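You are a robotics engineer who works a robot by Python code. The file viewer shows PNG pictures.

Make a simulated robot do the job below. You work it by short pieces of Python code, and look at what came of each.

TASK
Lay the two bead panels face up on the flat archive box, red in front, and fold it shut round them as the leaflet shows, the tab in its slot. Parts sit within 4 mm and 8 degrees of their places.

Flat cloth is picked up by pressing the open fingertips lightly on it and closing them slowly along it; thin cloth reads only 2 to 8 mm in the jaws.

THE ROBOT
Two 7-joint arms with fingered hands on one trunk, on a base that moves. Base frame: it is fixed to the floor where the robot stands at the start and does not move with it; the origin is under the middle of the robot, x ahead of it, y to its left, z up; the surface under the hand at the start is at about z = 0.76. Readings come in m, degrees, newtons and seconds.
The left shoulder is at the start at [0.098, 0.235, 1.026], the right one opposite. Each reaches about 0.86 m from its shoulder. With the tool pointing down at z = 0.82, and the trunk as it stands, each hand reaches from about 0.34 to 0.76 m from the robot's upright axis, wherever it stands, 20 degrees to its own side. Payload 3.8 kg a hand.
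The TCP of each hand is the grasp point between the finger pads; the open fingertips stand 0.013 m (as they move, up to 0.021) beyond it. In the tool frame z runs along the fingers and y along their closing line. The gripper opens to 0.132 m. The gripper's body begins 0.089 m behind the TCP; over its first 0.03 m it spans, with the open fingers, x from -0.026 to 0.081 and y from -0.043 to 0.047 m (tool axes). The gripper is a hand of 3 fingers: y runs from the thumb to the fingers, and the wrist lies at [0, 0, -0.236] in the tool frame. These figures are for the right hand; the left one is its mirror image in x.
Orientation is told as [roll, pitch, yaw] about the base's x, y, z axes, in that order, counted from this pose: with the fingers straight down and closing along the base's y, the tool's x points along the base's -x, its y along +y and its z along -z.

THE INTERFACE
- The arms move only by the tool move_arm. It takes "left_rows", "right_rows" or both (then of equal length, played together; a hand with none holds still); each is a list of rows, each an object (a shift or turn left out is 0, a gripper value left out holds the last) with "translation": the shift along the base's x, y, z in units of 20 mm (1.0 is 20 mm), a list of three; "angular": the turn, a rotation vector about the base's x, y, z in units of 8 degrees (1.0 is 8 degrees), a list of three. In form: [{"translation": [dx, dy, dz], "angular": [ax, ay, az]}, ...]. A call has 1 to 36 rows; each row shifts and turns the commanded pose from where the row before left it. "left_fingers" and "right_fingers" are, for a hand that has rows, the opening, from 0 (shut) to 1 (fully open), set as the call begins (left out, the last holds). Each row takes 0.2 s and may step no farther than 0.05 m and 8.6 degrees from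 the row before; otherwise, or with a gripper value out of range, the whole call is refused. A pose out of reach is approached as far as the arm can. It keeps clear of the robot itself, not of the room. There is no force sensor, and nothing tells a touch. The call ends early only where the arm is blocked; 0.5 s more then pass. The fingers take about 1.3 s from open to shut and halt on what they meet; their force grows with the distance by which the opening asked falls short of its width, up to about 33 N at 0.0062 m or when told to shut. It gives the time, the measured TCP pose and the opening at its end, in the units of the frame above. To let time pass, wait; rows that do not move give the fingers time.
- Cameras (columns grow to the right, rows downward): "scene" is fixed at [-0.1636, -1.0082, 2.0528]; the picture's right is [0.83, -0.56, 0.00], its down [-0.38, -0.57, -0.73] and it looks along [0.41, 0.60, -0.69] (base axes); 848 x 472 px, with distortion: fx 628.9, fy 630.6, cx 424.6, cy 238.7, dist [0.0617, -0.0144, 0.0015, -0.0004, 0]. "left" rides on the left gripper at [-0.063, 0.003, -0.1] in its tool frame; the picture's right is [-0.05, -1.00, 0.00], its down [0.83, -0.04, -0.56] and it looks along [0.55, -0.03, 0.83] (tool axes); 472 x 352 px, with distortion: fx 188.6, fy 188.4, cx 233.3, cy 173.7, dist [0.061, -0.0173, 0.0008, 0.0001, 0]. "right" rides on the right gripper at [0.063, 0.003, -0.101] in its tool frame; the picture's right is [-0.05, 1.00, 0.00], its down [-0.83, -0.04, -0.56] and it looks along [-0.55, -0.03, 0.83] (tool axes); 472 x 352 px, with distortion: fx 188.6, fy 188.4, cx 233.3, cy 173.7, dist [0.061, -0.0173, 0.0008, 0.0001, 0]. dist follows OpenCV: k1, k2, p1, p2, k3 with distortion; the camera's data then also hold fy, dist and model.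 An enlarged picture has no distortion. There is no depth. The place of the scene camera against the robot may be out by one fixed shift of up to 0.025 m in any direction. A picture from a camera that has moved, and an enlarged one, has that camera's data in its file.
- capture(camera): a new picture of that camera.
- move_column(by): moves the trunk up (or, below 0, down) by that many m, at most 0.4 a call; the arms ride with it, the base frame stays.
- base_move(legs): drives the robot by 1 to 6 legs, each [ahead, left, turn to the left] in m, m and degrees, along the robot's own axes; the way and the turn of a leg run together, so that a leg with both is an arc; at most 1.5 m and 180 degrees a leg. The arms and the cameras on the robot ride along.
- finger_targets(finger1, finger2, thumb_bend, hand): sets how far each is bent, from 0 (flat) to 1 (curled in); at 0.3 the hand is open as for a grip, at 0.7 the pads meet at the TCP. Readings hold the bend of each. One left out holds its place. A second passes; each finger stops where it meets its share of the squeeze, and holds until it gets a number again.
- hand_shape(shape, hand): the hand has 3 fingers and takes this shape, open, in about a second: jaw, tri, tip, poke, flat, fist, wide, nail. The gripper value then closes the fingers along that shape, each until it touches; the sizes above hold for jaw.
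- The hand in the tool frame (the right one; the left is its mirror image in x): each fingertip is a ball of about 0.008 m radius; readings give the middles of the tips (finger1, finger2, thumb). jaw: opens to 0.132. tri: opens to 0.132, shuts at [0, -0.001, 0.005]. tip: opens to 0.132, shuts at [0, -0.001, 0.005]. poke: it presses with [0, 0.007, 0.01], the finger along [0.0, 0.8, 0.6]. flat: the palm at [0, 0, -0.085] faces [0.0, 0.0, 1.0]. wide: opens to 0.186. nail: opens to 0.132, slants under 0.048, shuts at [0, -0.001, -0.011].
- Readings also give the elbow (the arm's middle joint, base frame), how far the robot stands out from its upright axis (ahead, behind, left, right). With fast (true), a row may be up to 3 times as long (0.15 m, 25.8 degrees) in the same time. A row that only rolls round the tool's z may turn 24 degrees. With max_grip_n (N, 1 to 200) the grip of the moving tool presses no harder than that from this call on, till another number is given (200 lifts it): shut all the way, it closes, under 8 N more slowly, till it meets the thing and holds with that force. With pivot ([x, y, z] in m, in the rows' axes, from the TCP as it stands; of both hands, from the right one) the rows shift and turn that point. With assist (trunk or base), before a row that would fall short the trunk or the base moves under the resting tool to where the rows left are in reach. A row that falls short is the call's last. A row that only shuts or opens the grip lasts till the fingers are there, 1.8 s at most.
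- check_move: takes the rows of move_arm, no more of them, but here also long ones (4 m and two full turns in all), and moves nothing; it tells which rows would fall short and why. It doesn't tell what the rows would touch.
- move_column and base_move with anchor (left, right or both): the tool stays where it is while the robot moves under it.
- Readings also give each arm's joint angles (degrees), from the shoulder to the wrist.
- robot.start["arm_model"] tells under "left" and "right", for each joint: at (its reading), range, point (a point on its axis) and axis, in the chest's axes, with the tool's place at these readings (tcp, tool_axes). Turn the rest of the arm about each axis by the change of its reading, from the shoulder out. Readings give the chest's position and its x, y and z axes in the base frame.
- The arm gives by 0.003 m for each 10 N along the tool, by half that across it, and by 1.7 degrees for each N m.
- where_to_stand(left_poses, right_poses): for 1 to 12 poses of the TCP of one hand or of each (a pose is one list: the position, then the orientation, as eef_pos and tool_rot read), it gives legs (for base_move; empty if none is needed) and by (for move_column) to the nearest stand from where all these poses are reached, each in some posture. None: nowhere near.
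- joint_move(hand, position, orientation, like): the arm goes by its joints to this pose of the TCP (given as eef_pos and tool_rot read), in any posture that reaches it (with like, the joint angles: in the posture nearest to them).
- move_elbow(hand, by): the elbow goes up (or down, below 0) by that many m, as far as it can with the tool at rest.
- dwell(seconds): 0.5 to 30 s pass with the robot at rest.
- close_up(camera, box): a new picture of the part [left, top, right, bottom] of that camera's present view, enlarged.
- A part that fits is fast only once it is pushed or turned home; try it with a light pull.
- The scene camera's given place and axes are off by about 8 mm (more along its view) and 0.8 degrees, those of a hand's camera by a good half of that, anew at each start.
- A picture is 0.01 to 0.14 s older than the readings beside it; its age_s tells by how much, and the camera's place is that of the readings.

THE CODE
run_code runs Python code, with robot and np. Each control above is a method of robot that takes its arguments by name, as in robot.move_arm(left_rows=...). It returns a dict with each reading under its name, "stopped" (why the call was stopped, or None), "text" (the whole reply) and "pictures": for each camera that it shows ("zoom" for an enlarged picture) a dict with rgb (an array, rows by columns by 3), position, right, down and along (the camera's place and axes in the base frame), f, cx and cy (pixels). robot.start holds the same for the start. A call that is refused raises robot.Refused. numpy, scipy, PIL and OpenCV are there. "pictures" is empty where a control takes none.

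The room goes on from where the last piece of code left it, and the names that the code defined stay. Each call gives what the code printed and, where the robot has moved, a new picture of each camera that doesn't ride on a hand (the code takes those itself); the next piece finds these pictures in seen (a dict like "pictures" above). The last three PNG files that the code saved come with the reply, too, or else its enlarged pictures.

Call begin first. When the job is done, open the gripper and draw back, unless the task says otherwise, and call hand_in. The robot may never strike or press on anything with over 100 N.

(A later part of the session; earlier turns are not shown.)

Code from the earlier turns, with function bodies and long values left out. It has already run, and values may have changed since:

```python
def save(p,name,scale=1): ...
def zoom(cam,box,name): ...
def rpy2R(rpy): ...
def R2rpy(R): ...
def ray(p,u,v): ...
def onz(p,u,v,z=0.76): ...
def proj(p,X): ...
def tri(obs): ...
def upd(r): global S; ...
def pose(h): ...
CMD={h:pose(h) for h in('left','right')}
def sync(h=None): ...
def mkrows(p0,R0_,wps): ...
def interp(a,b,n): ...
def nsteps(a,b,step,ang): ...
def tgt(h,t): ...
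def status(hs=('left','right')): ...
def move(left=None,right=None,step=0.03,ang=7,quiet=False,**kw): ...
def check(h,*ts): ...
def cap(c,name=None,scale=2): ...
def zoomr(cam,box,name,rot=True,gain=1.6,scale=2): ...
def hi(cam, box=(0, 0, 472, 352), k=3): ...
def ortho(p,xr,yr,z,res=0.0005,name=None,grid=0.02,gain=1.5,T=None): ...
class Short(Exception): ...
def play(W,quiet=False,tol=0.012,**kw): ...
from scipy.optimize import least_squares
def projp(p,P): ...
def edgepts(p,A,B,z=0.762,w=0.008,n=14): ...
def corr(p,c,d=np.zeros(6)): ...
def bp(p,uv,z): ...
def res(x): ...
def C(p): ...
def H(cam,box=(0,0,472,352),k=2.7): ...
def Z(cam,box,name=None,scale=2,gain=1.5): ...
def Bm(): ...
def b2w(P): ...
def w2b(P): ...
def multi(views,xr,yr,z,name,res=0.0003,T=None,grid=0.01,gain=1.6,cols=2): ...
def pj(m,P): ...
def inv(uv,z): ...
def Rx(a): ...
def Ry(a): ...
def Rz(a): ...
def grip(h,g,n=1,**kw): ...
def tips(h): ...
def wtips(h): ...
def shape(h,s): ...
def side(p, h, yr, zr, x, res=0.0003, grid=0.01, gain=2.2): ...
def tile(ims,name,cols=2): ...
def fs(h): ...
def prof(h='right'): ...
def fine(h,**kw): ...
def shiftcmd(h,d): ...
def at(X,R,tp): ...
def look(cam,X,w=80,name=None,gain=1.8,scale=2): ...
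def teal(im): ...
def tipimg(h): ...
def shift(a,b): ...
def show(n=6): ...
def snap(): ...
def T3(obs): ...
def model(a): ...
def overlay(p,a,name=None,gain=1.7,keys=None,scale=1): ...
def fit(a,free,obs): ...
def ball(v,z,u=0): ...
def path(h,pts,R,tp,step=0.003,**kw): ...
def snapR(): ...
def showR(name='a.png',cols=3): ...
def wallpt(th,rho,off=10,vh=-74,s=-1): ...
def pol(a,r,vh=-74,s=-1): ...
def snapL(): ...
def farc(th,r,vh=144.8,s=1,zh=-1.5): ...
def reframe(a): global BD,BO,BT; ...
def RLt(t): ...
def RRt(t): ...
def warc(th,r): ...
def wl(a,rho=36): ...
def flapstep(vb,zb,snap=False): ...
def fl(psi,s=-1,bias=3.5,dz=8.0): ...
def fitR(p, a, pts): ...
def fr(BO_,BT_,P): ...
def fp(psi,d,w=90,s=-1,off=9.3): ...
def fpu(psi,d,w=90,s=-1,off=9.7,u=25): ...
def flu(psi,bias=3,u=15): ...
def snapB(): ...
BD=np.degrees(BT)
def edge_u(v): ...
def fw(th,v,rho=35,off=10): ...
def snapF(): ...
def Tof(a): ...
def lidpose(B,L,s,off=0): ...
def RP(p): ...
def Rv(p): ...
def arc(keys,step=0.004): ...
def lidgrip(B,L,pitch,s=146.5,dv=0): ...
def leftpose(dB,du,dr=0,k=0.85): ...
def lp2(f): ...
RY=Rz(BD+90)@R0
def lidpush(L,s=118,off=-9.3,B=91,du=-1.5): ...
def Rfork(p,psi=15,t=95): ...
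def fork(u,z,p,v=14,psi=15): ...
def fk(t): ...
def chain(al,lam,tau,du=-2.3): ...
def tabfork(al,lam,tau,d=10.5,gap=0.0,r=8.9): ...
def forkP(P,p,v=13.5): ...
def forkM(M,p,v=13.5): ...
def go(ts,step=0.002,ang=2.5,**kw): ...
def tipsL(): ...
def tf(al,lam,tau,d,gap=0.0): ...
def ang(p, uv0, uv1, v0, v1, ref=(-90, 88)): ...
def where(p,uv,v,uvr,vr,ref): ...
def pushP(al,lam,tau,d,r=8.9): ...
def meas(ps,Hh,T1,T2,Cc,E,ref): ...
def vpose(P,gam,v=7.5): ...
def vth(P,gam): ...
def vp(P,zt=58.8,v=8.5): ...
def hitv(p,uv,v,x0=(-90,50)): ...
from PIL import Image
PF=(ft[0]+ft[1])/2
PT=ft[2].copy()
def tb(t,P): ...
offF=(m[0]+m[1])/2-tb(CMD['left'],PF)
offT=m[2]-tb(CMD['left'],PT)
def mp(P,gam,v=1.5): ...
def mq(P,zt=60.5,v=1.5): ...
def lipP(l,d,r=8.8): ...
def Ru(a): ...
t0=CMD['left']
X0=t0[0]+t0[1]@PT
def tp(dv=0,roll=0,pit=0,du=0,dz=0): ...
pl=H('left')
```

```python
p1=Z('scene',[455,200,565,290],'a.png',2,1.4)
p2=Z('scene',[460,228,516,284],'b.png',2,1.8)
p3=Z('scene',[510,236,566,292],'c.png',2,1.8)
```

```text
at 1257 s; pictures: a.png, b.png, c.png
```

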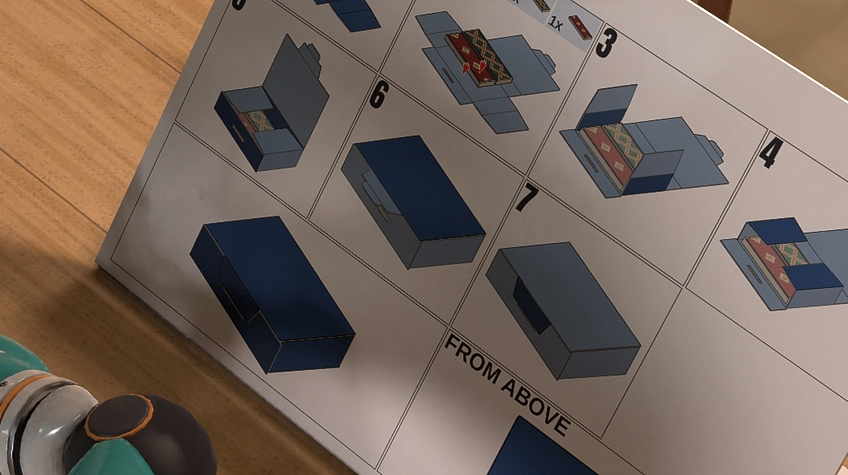

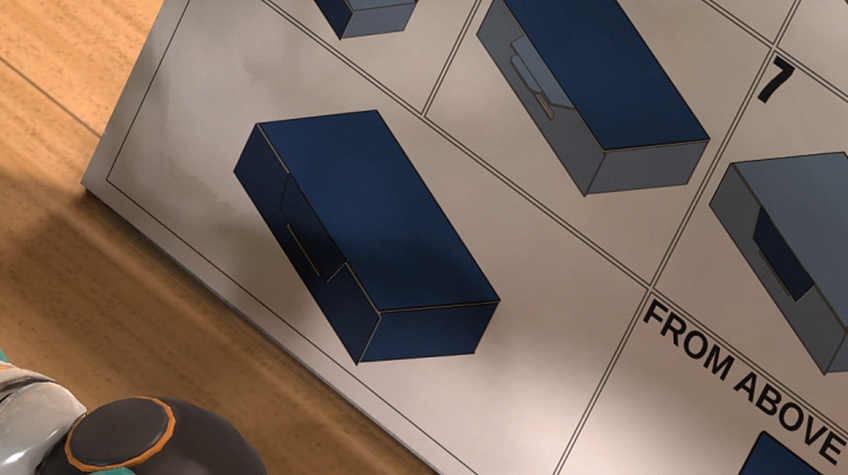

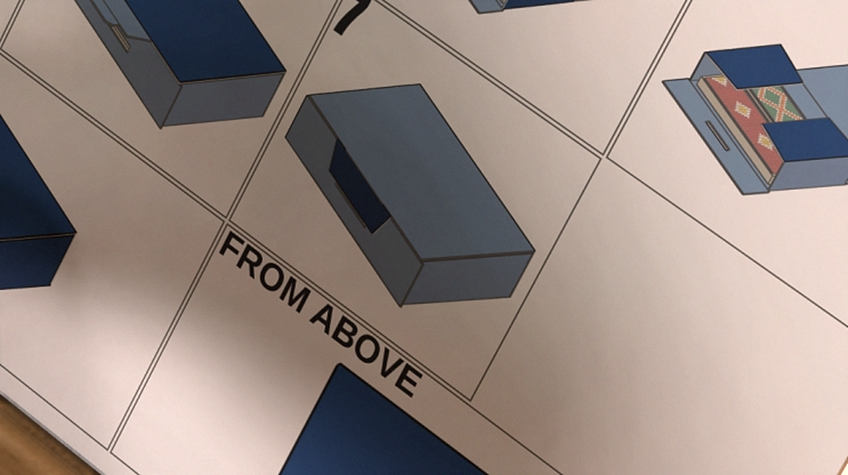

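```python
go([tp(55,-38,-20,dz=5),tp(55,-38,-20,dz=9)],step=0.001); print(tipsL())
r=upd(robot.dwell(seconds=1.5))
pz=look('left',ball(24,30,-72),w=80,name='z.png',gain=4)
ps=look('scene',ball(0,40,-80),w=60,name='s.png',gain=3)
```

```text
left [0.3532 0.1364 0.8297] [-0.9 38.  98.3] err mm [1.9 1.3 2.2] deg [-0.   0.1  0.3] gap 0.0768 q [ 96  86 -64 117 -68  51  56]
[[-116.4, 66.2, 57.6], [-116.1, 46.7, 71.8], [-25.7, 58.6, 66.5]]
at 1261 s; pictures: scene, z.png, s.png
```

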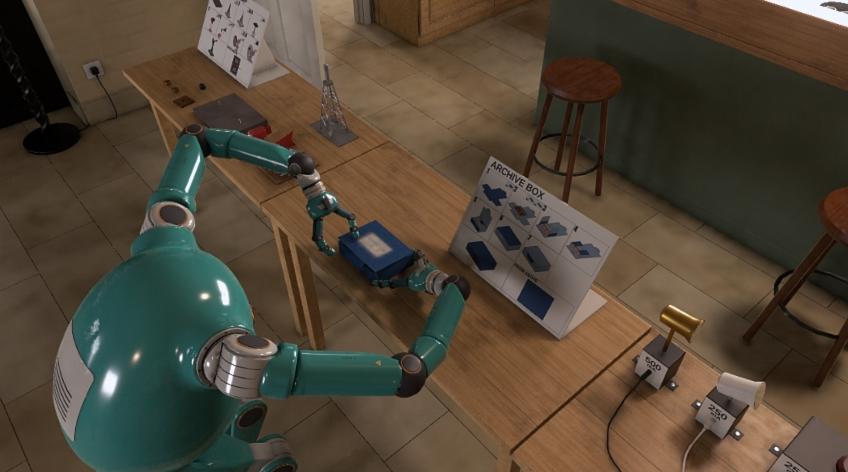

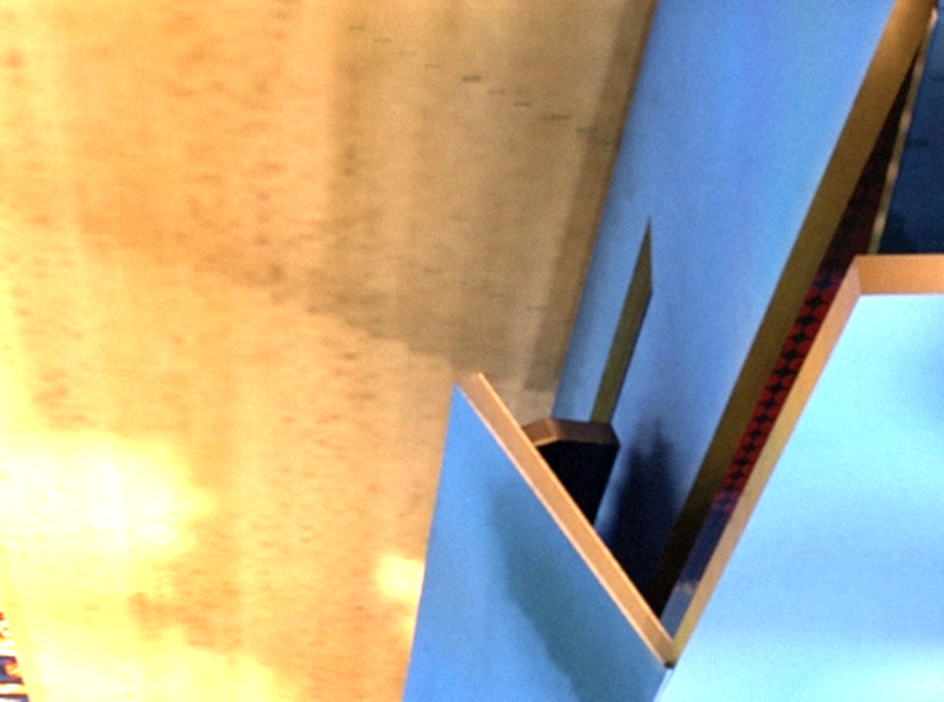

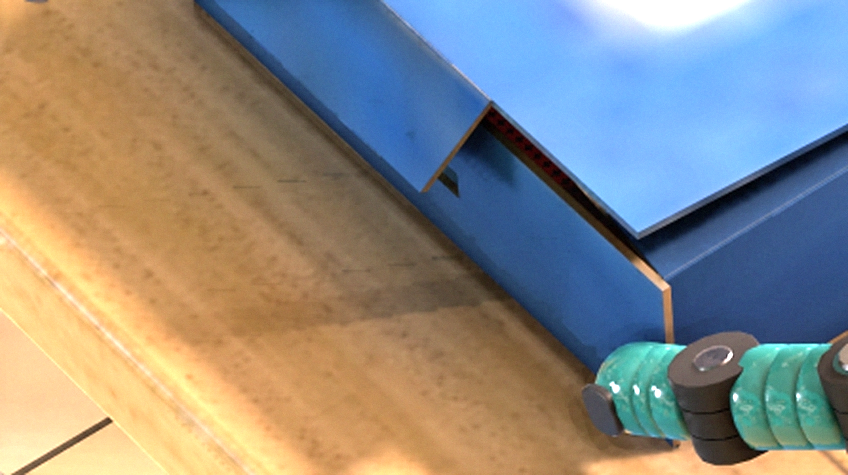

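```python
go([tp(55,-38,-20,dz=23)],step=0.002); print(tipsL())
r=upd(robot.dwell(seconds=1))
pz=look('left',ball(24,60,-72),w=110,name='z.png',gain=3.5)
ps=look('scene',ball(0,50,-80),w=60,name='s.png',gain=3)
pr=H('right'); Image.fromarray(pr['rgb']).save('r.png')
```

```text
left [0.3531 0.1362 0.8446] [-0.9 38.  98.3] err mm [1.8 1.1 3.1] deg [-0.   0.1  0.3] gap 0.0768 q [ 97  86 -62 117 -67  53  57]
[[-116.6, 66.1, 72.5], [-116.3, 46.5, 86.7], [-25.9, 58.4, 81.4]]
at 1264 s; pictures: scene, z.png, s.png, r.png
```

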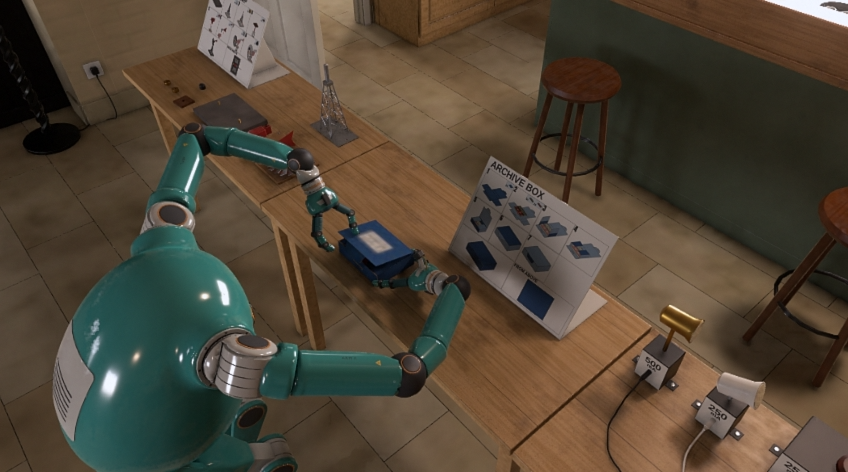

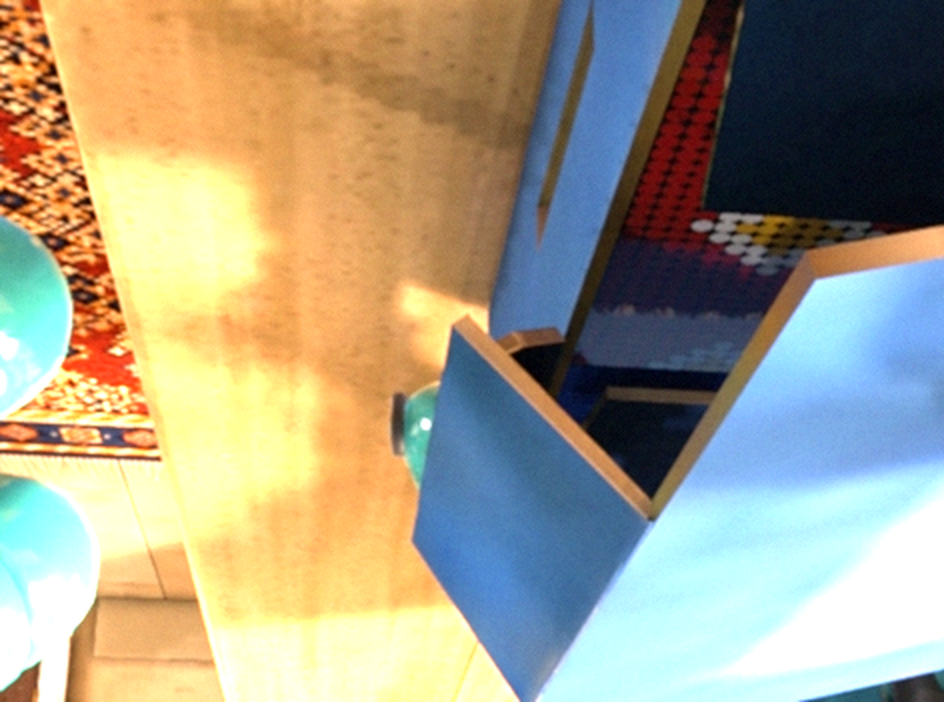

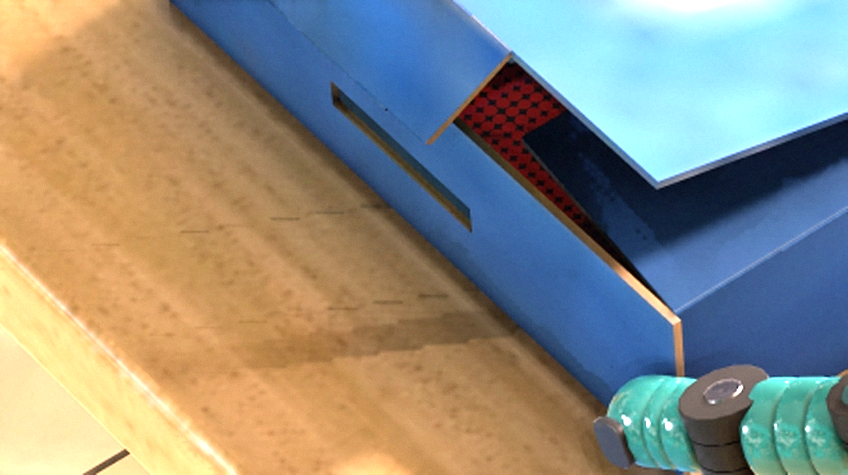

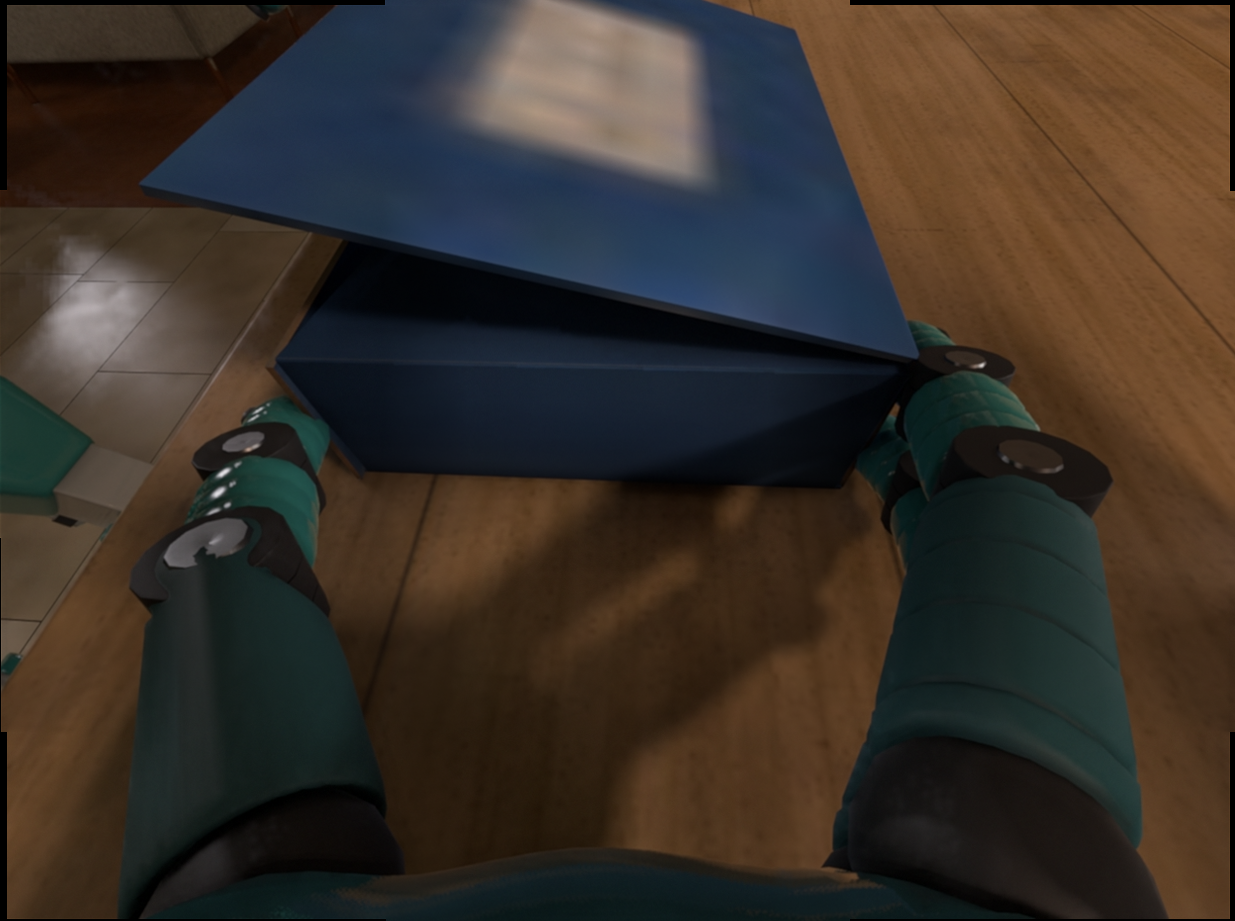

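```python
def ml(ps,Hh,T1,ref):
    REF=(ref,-90.4,(-66,44.4)); h=where(ps,Hh,-41.5,*REF); l=ang(ps,Hh,T1,-41.5,-33.5,ref=tuple(h))
    al=np.degrees(np.arcsin((h[1]-46)/133.5)); lam=l[0]-180+al
    t=h+26*np.array([np.cos(np.radians(l[0])),np.sin(np.radians(l[0]))]); e=t+14*np.array([np.cos(np.radians(l[0]+95)),np.sin(np.radians(l[0]+95))])
    print('H',h,'alpha %.1f lipdir %.1f len %.1f lam %.1f'%(al,l[0]-180,l[1],lam),'T',t.round(1),'E',e.round(1))
ml(ps,(511,54),(428,142),(680,322))
REF=((680,322),-90.4,(-66,44.4))
for uv,v in [((470,210),-23.5),((471,231),-23.5),((331,82),23.5),((333,103),23.5)]: print(where(ps,uv,v,*REF))
go([tp(55,-38,-20,dz=36)],step=0.003); print(tipsL())
r=upd(robot.dwell(seconds=2))
ps=look('scene',ball(0,55,-75),w=60,name='s.png',gain=3)
```

```text
H [-65.5  79.7] alpha 14.6 lipdir 52.2 len 25.1 lam 66.8 T [-81.4  59.2] E [-69.7  51.6]
[-65.6  21.8]
[-65.8  15.9]
[-63.7  20.2]
[-63.8  14.1]
left [0.3527 0.1361 0.8581] [-0.9 38.  98.3] err mm [1.4 1.  3.6] deg [-0.   0.1  0.3] gap 0.0768 q [ 98  87 -62 117 -66  54  57]
[[-117.0, 66.0, 86.0], [-116.7, 46.5, 100.2], [-26.3, 58.3, 94.9]]
at 1267 s; pictures: scene, s.png
```

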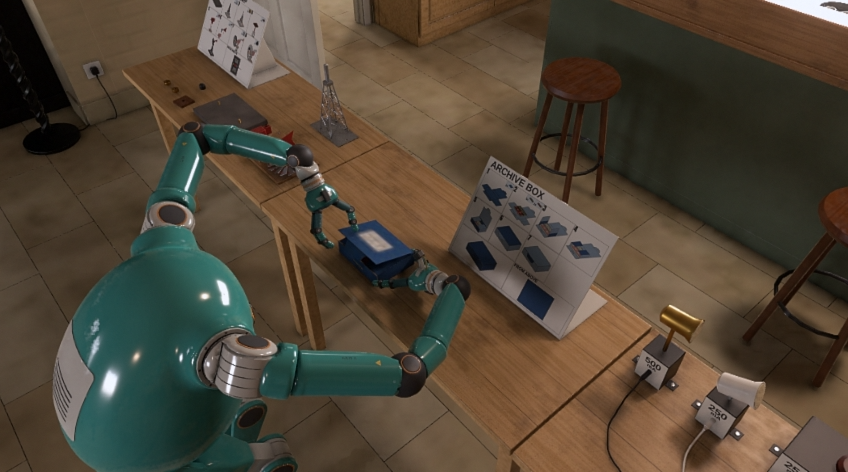

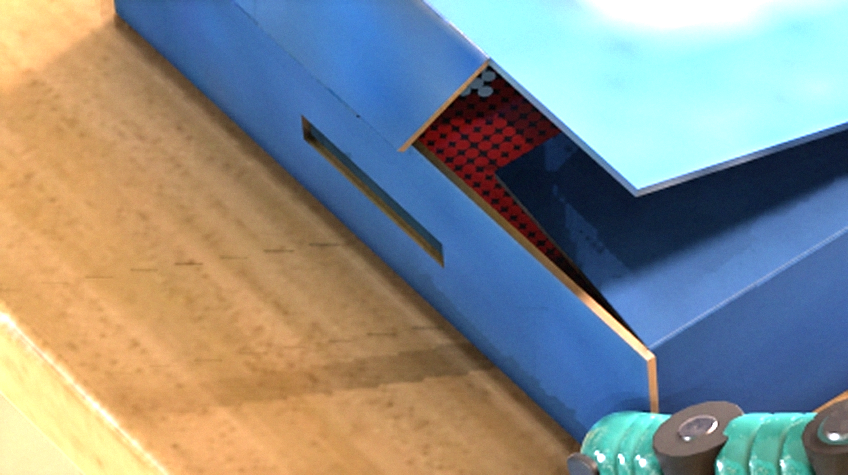

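```python
ml(ps,(488,61),(401,150),(654,357))
def ch(al,lam,tau=95):
    dr=lambda t:np.array([np.cos(np.radians(t)),np.sin(np.radians(t))]); nn=lambda t:np.array([-np.sin(np.radians(t)),np.cos(np.radians(t))])
    K=np.array([63.8,46]); t1=180-al; Hh=K+133.5*dr(t1); t2=t1+lam; T=Hh+26*dr(t2)
    return dict(K=K,H=Hh,T=T,E=T+14*dr(t2+tau),e=dr(t2),n=nn(t2),n1=nn(t1))   # n = inner normal
def lidz(al,u,r=10): return 46+(63.8-u)*np.tan(np.radians(al))+r/np.cos(np.radians(al))
def ob(al,lam,d,r=8.8,dzt=0):
    c=ch(al,lam); P=c['H']+d*c['e']-r*c['n']; zt=80
    for i in range(6): t=mq(P,zt); zt=lidz(al,(tb(t,PT)+offT)[0])+dzt
    return mq(P,zt)
for a in [(17,67,21,16,6),(16,67,21),(16,80,20),(16,95,18.5),(16,110,17),(16,120,16)]:
    t=ob(*a); print(a,(tb(t,PF)+offF).round(1),(tb(t,PT)+offT).round(1),np.degrees(np.arccos(-t[1][2,2])).round(1))
t=ob(17,67,21,17,8)
go([tp(55,-38,-20,dz=48),(t[0]+[0,0,0.012],t[1])],step=0.006,ang=3); print(tipsL())
r=upd(robot.finger_targets(finger1=0.6,finger2=0.6,hand='left')); r=upd(robot.dwell(seconds=2.5)); print(tipsL(),r['left_fingertips'])
ps=look('scene',ball(0,60,-70),w=80,name='s.png',gain=2.5)
```

```text
H [-64.   85.7] alpha 17.3 lipdir 50.2 len 25.1 lam 67.5 T [-80.6  65.7] E [-69.1  57.7]
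(17, 67, 21, 16, 6) [-89.6   1.5  79.2] [-18.    1.7  87.5] 5.1
(16, 67, 21) [-84.6   1.5  72. ] [-12.8   1.7  78.4] 3.6
(16, 80, 20) [-81.2   1.5  68.7] [-9.6  1.7 77.5] 5.6
(16, 95, 18.5) [-76.7   1.5  66.3] [-5.3  1.7 76.2] 6.5
(16, 110, 17) [-72.1   1.5  65.2] [-0.7  1.7 74.9] 6.3
(16, 120, 16) [-69.2   1.5  65.1] [ 2.3  1.7 74. ] 5.6
left [0.3672 0.0805 0.8591] [-6.3  0.1 98.5] err mm [1.8 0.6 3.2] deg [-0.1  0.1  0.5] gap 0.0768 q [124  56 -76 107 -86  90  86]
[[-109.7, 14.8, 89.1], [-109.2, -9.3, 88.3], [-19.5, 3.8, 99.6]]
[[-90.4, 14.4, 90.6], [-90.8, -8.6, 90.3], [-19.5, 3.6, 99.6]] [[-0.0115, 0.0247, 0.0056], [0.0115, 0.0253, 0.0059], [-0.0001, -0.0467, 0.0045]]
at 1274 s; pictures: scene, s.png
```

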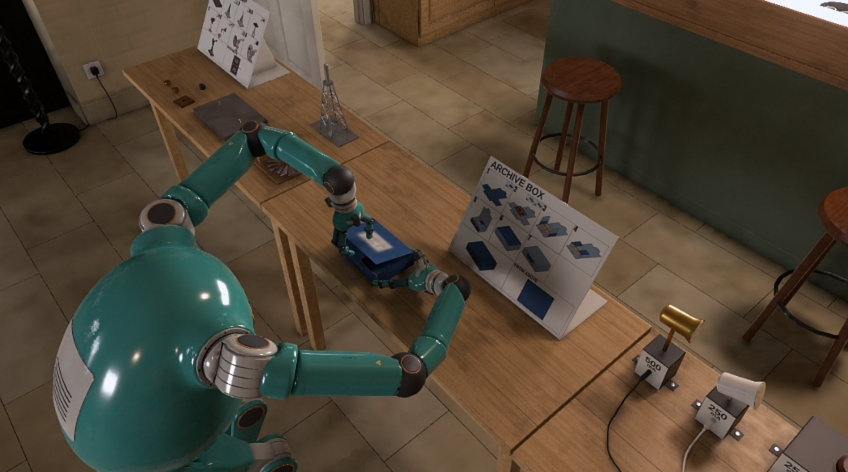

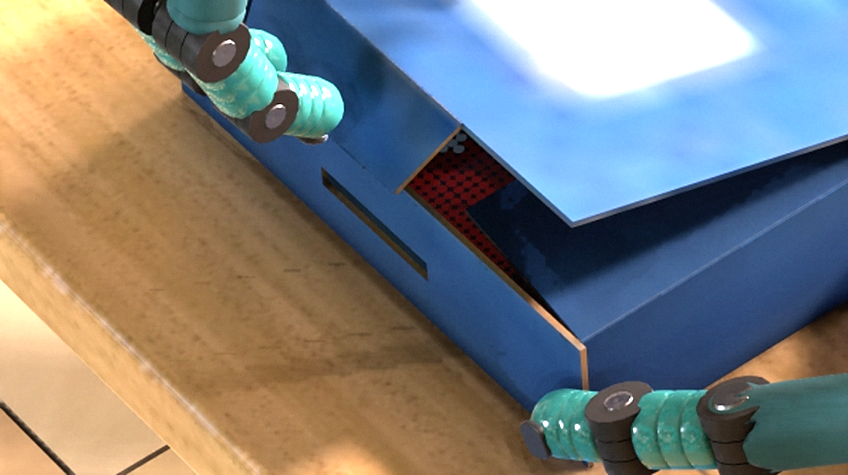

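```python
go([ob(17,67,22,16,6),ob(17,67,22,9,2),ob(17,80,20.5,dzt=1),ob(16.5,95,18.5)],step=0.002); print(tipsL())
ps=look('scene',ball(0,55,-75),w=60,name='s.png',gain=3)
pr=H('right'); Image.fromarray(pr['rgb']).save('r.png')
```

```text
left [0.3787 0.0837 0.8339] [-6.   0.1 98.4] err mm [-0.5  1.9  2.5] deg [-0.1 -0.1  0.4] gap 0.0581 q [122  56 -78 104 -87  87  84]
[[-78.6, 16.1, 65.5], [-77.7, -7.5, 65.9], [-8.0, 4.8, 75.2]]
at 1278 s; pictures: scene, s.png, r.png
```

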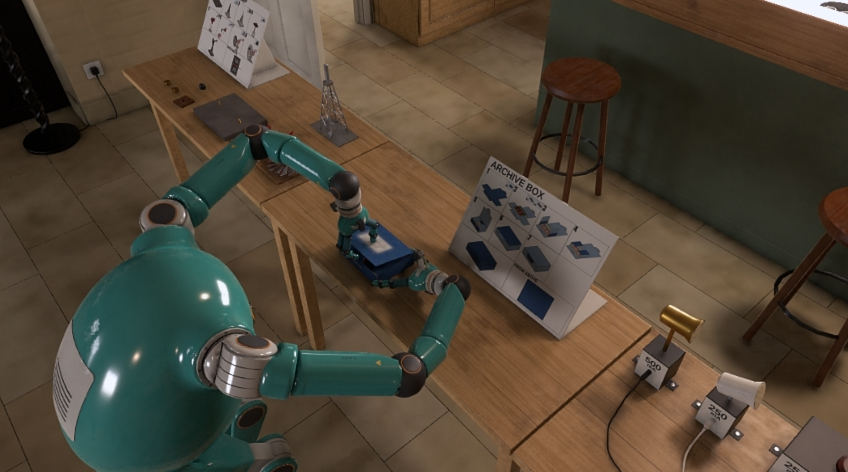

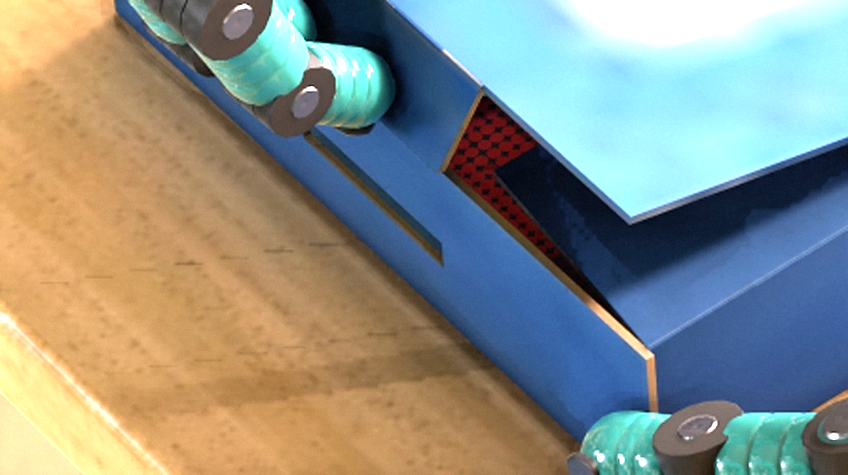

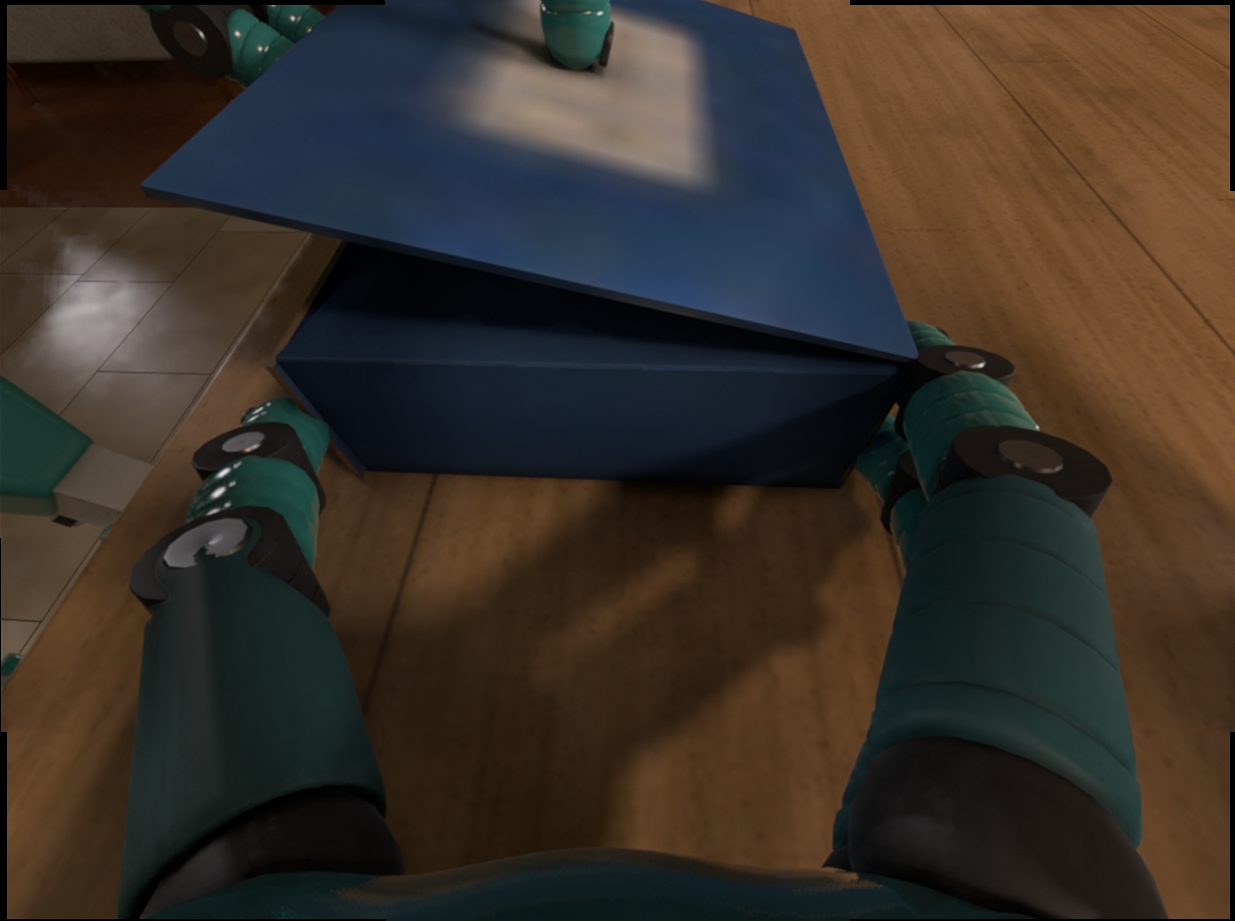

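```python
ml(ps,(483,89),(443,171),(654,357))
go([ob(17,108,17,dzt=1),ob(17,120,16,dzt=1)],step=0.0015); print(tipsL())
ps=look('scene',ball(0,55,-75),w=60,name='s.png',gain=3)
```

```text
H [-65.7  79.2] alpha 14.4 lipdir 78.3 len 25.7 lam 92.7 T [-71.   53.7] E [-57.1  52.1]
left [0.3878 0.085  0.8348] [-5.4  0.  98.2] err mm [0.9 2.1 3.7] deg [-0.   0.1  0.2] gap 0.0572 q [122  55 -78 102 -87  88  82]
[[-69.2, 16.3, 66.8], [-69.3, -7.3, 67.9], [2.5, 4.9, 75.6]]
at 1280 s; pictures: scene, s.png
```

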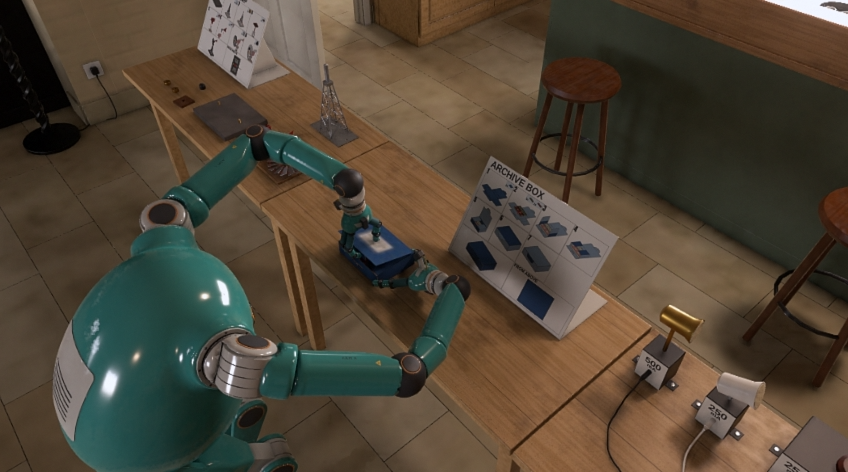

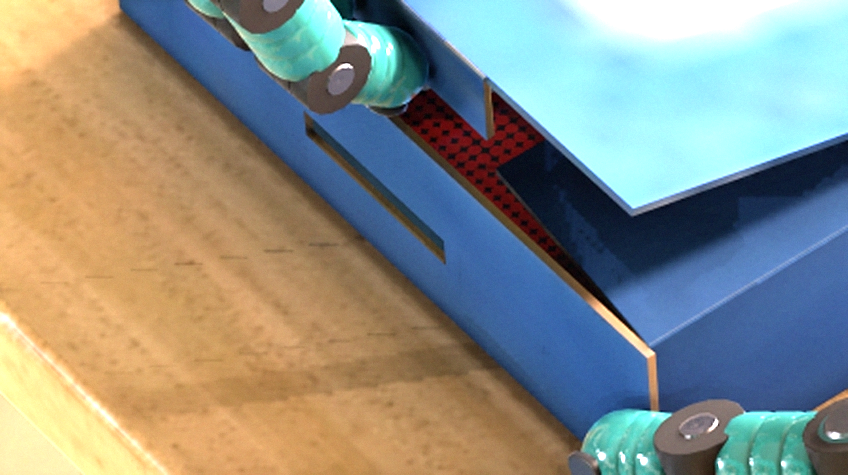

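```python
ml(ps,(486,79),(489,139),(654,355))
```

```text
H [-64.8  80.8] alpha 15.1 lipdir 101.2 len 26.9 lam 116.3 T [-59.7  55.3] E [-46.3  59.2]
at 1280 s; pictures: none, as the robot has not moved
```

```python
go([ob(17,123,16,dzt=1)],step=0.001); print(tipsL())
r=upd(robot.dwell(seconds=20)); print(tipsL())
ps0=look('scene',ball(0,55,-75),w=60,name='s0.png',gain=3)
go([ob(17,108,17,dzt=1),ob(17,95,18.5,dzt=1),ob(17,90,18.5,r=16,dzt=6),ob(17,90,14,r=24,dzt=12)],step=0.002); print(tipsL())
r=upd(robot.dwell(seconds=3))
ps=look('scene',ball(0,55,-75),w=60,name='s.png',gain=3)
pr=H('right'); Image.fromarray(pr['rgb']).save('r.png')
```

```text
left [0.3897 0.084  0.8342] [-5.4  0.  98.3] err mm [1.9 1.  3.4] deg [-0.   0.   0.3] gap 0.0572 q [122  55 -78 101 -87  88  82]
[[-67.5, 15.0, 66.2], [-67.5, -8.6, 67.3], [4.3, 3.7, 75.0]]
[[-67.6, 15.5, 65.6], [-66.6, -9.1, 66.9], [4.5, 3.3, 75.0]]
left [0.3658 0.0809 0.8486] [-11.1   0.2  98. ] err mm [1.6 1.2 4. ] deg [-0.2 -0.1  0. ] gap 0.058 q [124  57 -78 112 -91  88  90]
[[-91.0, 16.2, 77.6], [-90.1, -8.4, 79.1], [-20.1, 3.8, 94.2]]
at 1307 s; pictures: scene, s0.png, s.png, r.png
```

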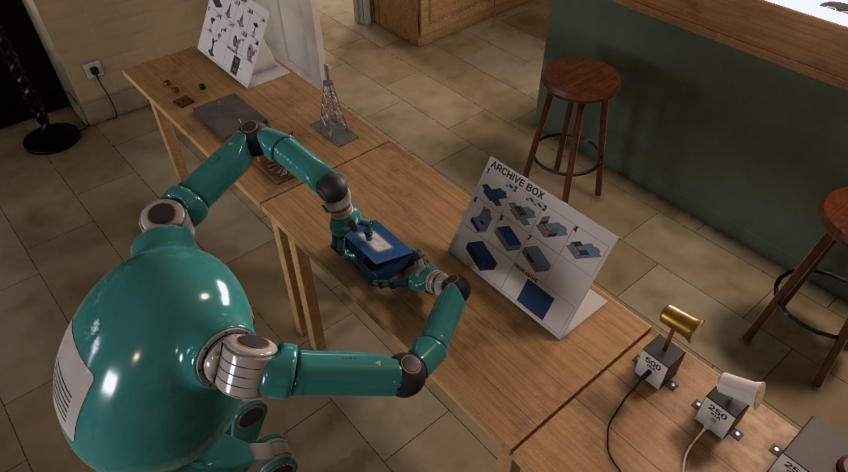

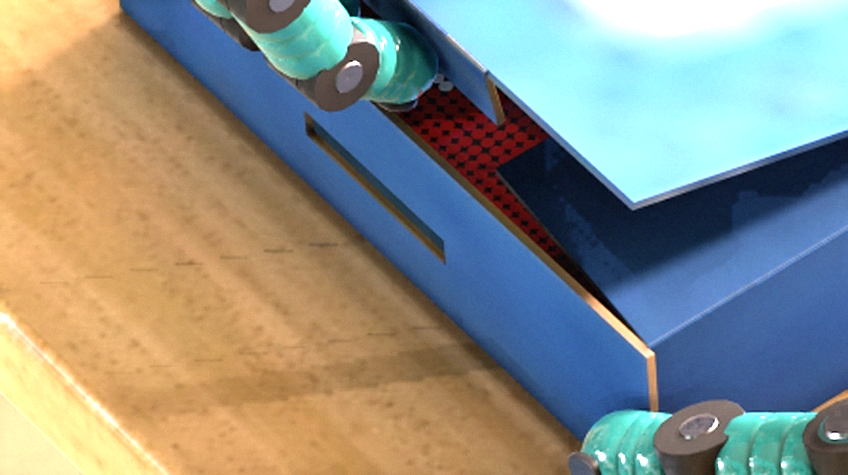

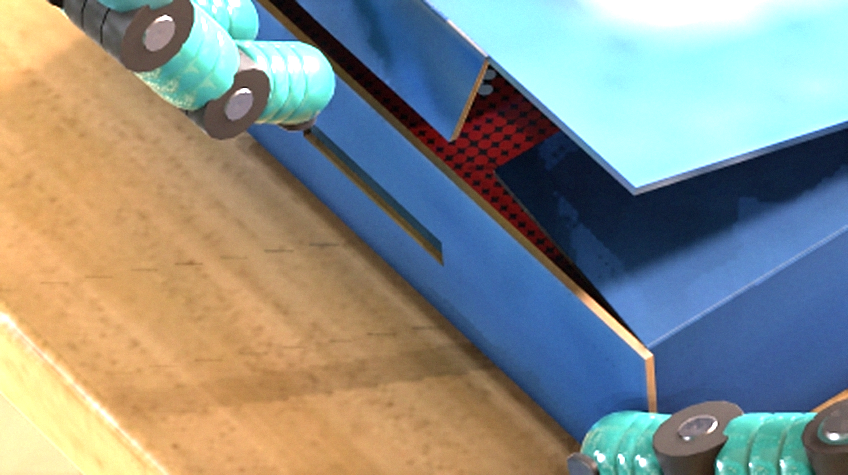

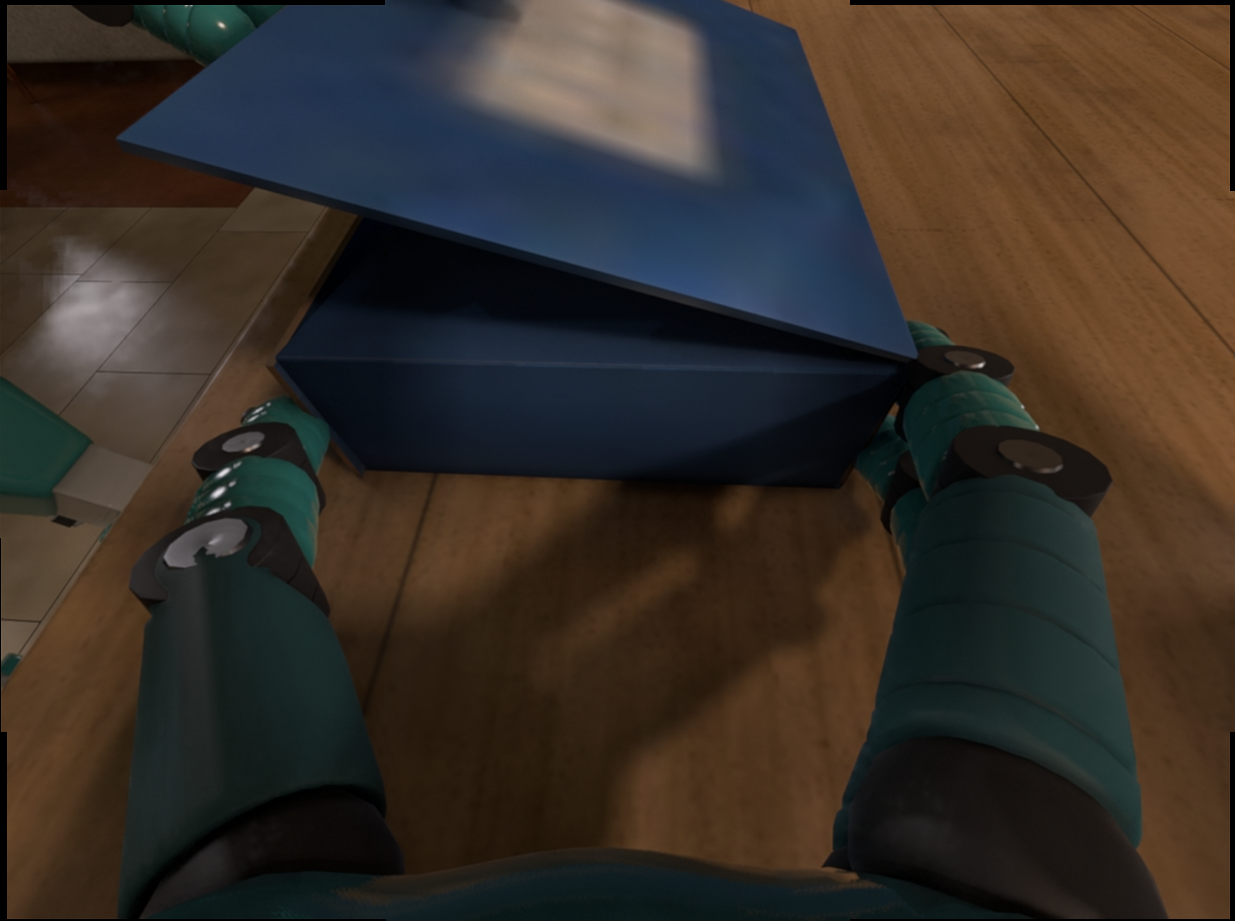

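```python
ml(ps0,(487,73),(501,122),(654,355)); ml(ps,(486,58),(453,138),(653,357))
pl=H('left'); Image.fromarray(pl['rgb']).save('l.png')
def Rh(psi,gam,rol=0): return Rz(BD-psi)@Ry(-gam)@Rx(rol)@Rz(-BD)@RY
P1=np.array(r['left_fingertips'][0]); PT=np.array(r['left_fingertips'][2]); print(P1,PT)
```

```text
H [-64.5  82.2] alpha 15.7 lipdir 107.6 len 26.5 lam 123.3 T [-56.6  57.4] E [-43.7  62.8]
H [-64.2  86.6] alpha 17.7 lipdir 82.2 len 25.9 lam 99.9 T [-67.7  60.8] E [-53.7  60.2]
[-0.0124  0.0249  0.0061] [ 0.0001 -0.0478  0.0035]
at 1307 s; pictures: l.png
```

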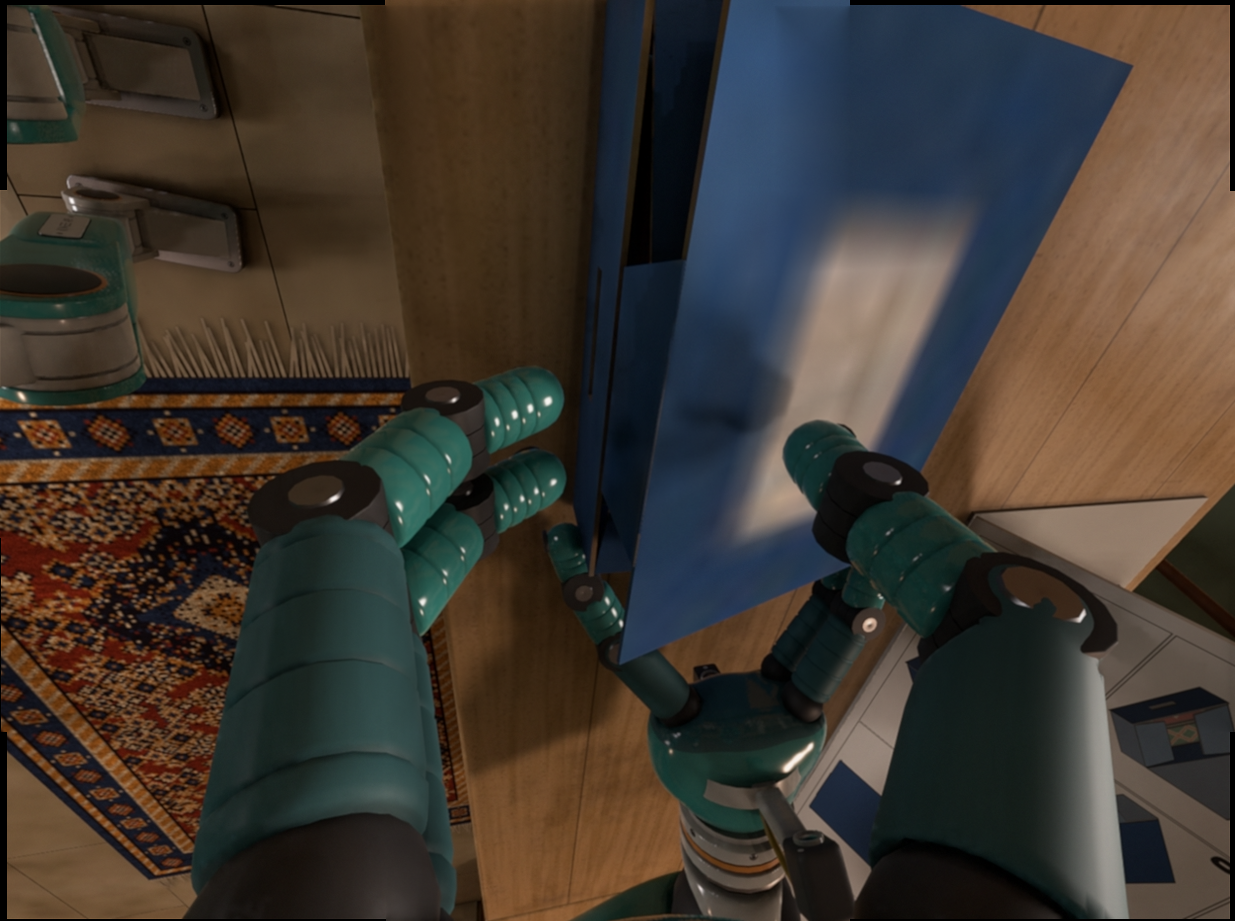

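```python
def hitz(p,uv,z): return np.round(least_squares(lambda x:proj(p,ball(x[1],z,x[0]))[0]-np.array(uv),[-70,0]).x,1)
for uv,z in [((682,260),87),((623,267),60.8),((633,568),87),((603,492),60.8),((619,663),87),((1132,66),46.8),((599,268),21.8),((592,395),21.8)]: print(uv,hitz(pl,uv,z))
print(np.round(proj(pl,wtips('left'))))
P1=np.array([-0.0118,0.0248,0.0057]); P2=np.array([0.0118,0.0254,0.0057]); PT=np.array([0,-0.047,0.004])
OFH=np.array([1.6,0.8,3.4])
def hk(P,v,zt,psi=60):
    f=lambda g:at(ball(v-OFH[1],P[1]-OFH[2],P[0]-OFH[0]),Rh(psi,g),P1)
    g=least_squares(lambda g:tb(f(g[0]),PT)[2]+OFH[2]-zt,[15.]).x[0]; return f(g)
def hka(P,v,al,dzt=0,psi=60):
    zt=80
    for i in range(6): t=hk(P,v,zt,psi); zt=lidz(al,(tb(t,PT)+OFH)[0])+dzt
    return hk(P,v,zt,psi)
for a in [((-56,64),60,17.7,6),((-56,64),43,17.7,0),((-72,60),43,16,0),((-76,52),43,12,0),((-76,28),43,2,0)]:
    t=hka(*a); print(a,[(tb(t,x)+OFH).round(0) for x in (P1,P2,PT)],np.degrees(np.arccos(-t[1][2,2])).round(1))
check('left',hka((-85,75),65,17.7,15),hka((-56,64),43,17.7),hka((-76,28),43,2));
```

```text
(682, 260) [-61.5  45.8]
(623, 267) [-66.8  37.9]
(633, 568) [-64.1 -36.6]
(603, 492) [-68.3 -29.8]
(619, 663) [-65.1 -80.5]
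(1132, 66) [67.1 85.9]
(599, 268) [-65.4  27.9]
(592, 395) [-65.9 -16.2]
[[528. 384.]
 [535. 476.]
 [832. 452.]]
((-56, 64), 60, 17.7, 6) [array([-56.,  60.,  64.]), array([-77.,  49.,  64.]), array([-33.,  -3.,  94.])] 22.9
((-56, 64), 43, 17.7, 0) [array([-56.,  43.,  64.]), array([-77.,  32.,  64.]), array([-32., -22.,  87.])] 17.4
((-72, 60), 43, 16, 0) [array([-72.,  43.,  60.]), array([-93.,  32.,  60.]), array([-49., -20.,  89.])] 22.3
((-76, 52), 43, 12, 0) [array([-76.,  43.,  52.]), array([-97.,  32.,  52.]), array([-53., -20.,  81.])] 22.6
((-76, 28), 43, 2, 0) [array([-76.,  43.,  28.]), array([-97.,  32.,  28.]), array([-54., -19.,  60.])] 25.2
every row is in reach
left fingertips at the last pose, as now bent (base frame): [[0.353, 0.119, 0.788], [0.334, 0.103, 0.789], [0.383, 0.061, 0.82]]
at 1307 s; pictures: scene
```

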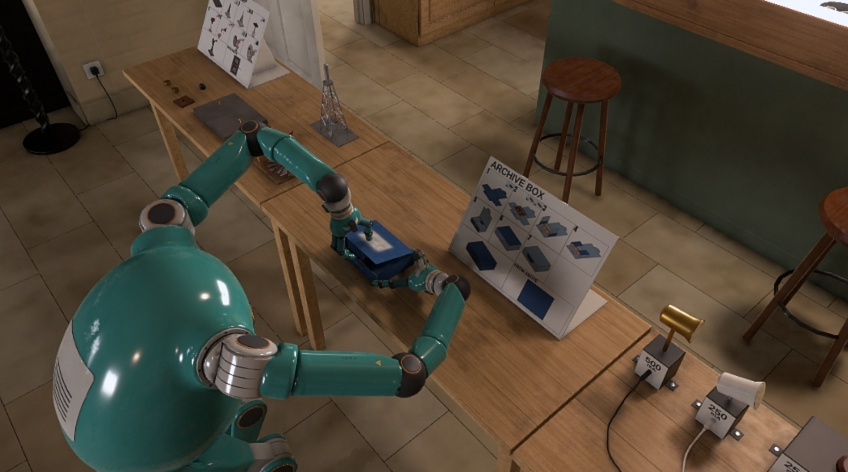

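```python
p_,R_=pose('left')
def hitx(uv,x): 
    s=least_squares(lambda q:proj(pl,p_+R_@np.array([x,q[0],q[1]])/1000)[0]-np.array(uv),[30,-10]).x; return s.round(1)
print('tip',hitx((537,396),-11.8),'k1',hitx((444,396),-21),'k1 rim',hitx((402,402),-21),'k2',hitx((315,491),-22),'k2 rim',hitx((250,505),-22))
print('thumb tip',hitx((815,452),0),'k',hitx((881,471),-9),'k2',hitx((1041,593),-10))
```

```text
tip [22.3  1.9] k1 [ 36.1 -17.7] k1 rim [ 42.5 -20.7] k2 [ 44.4 -47.1] k2 rim [ 50.6 -50.3]
thumb tip [-43.6   3.1] k [-47.4 -17.1] k2 [-56.7 -48.3]
at 1307 s; pictures: none, as the robot has not moved
```

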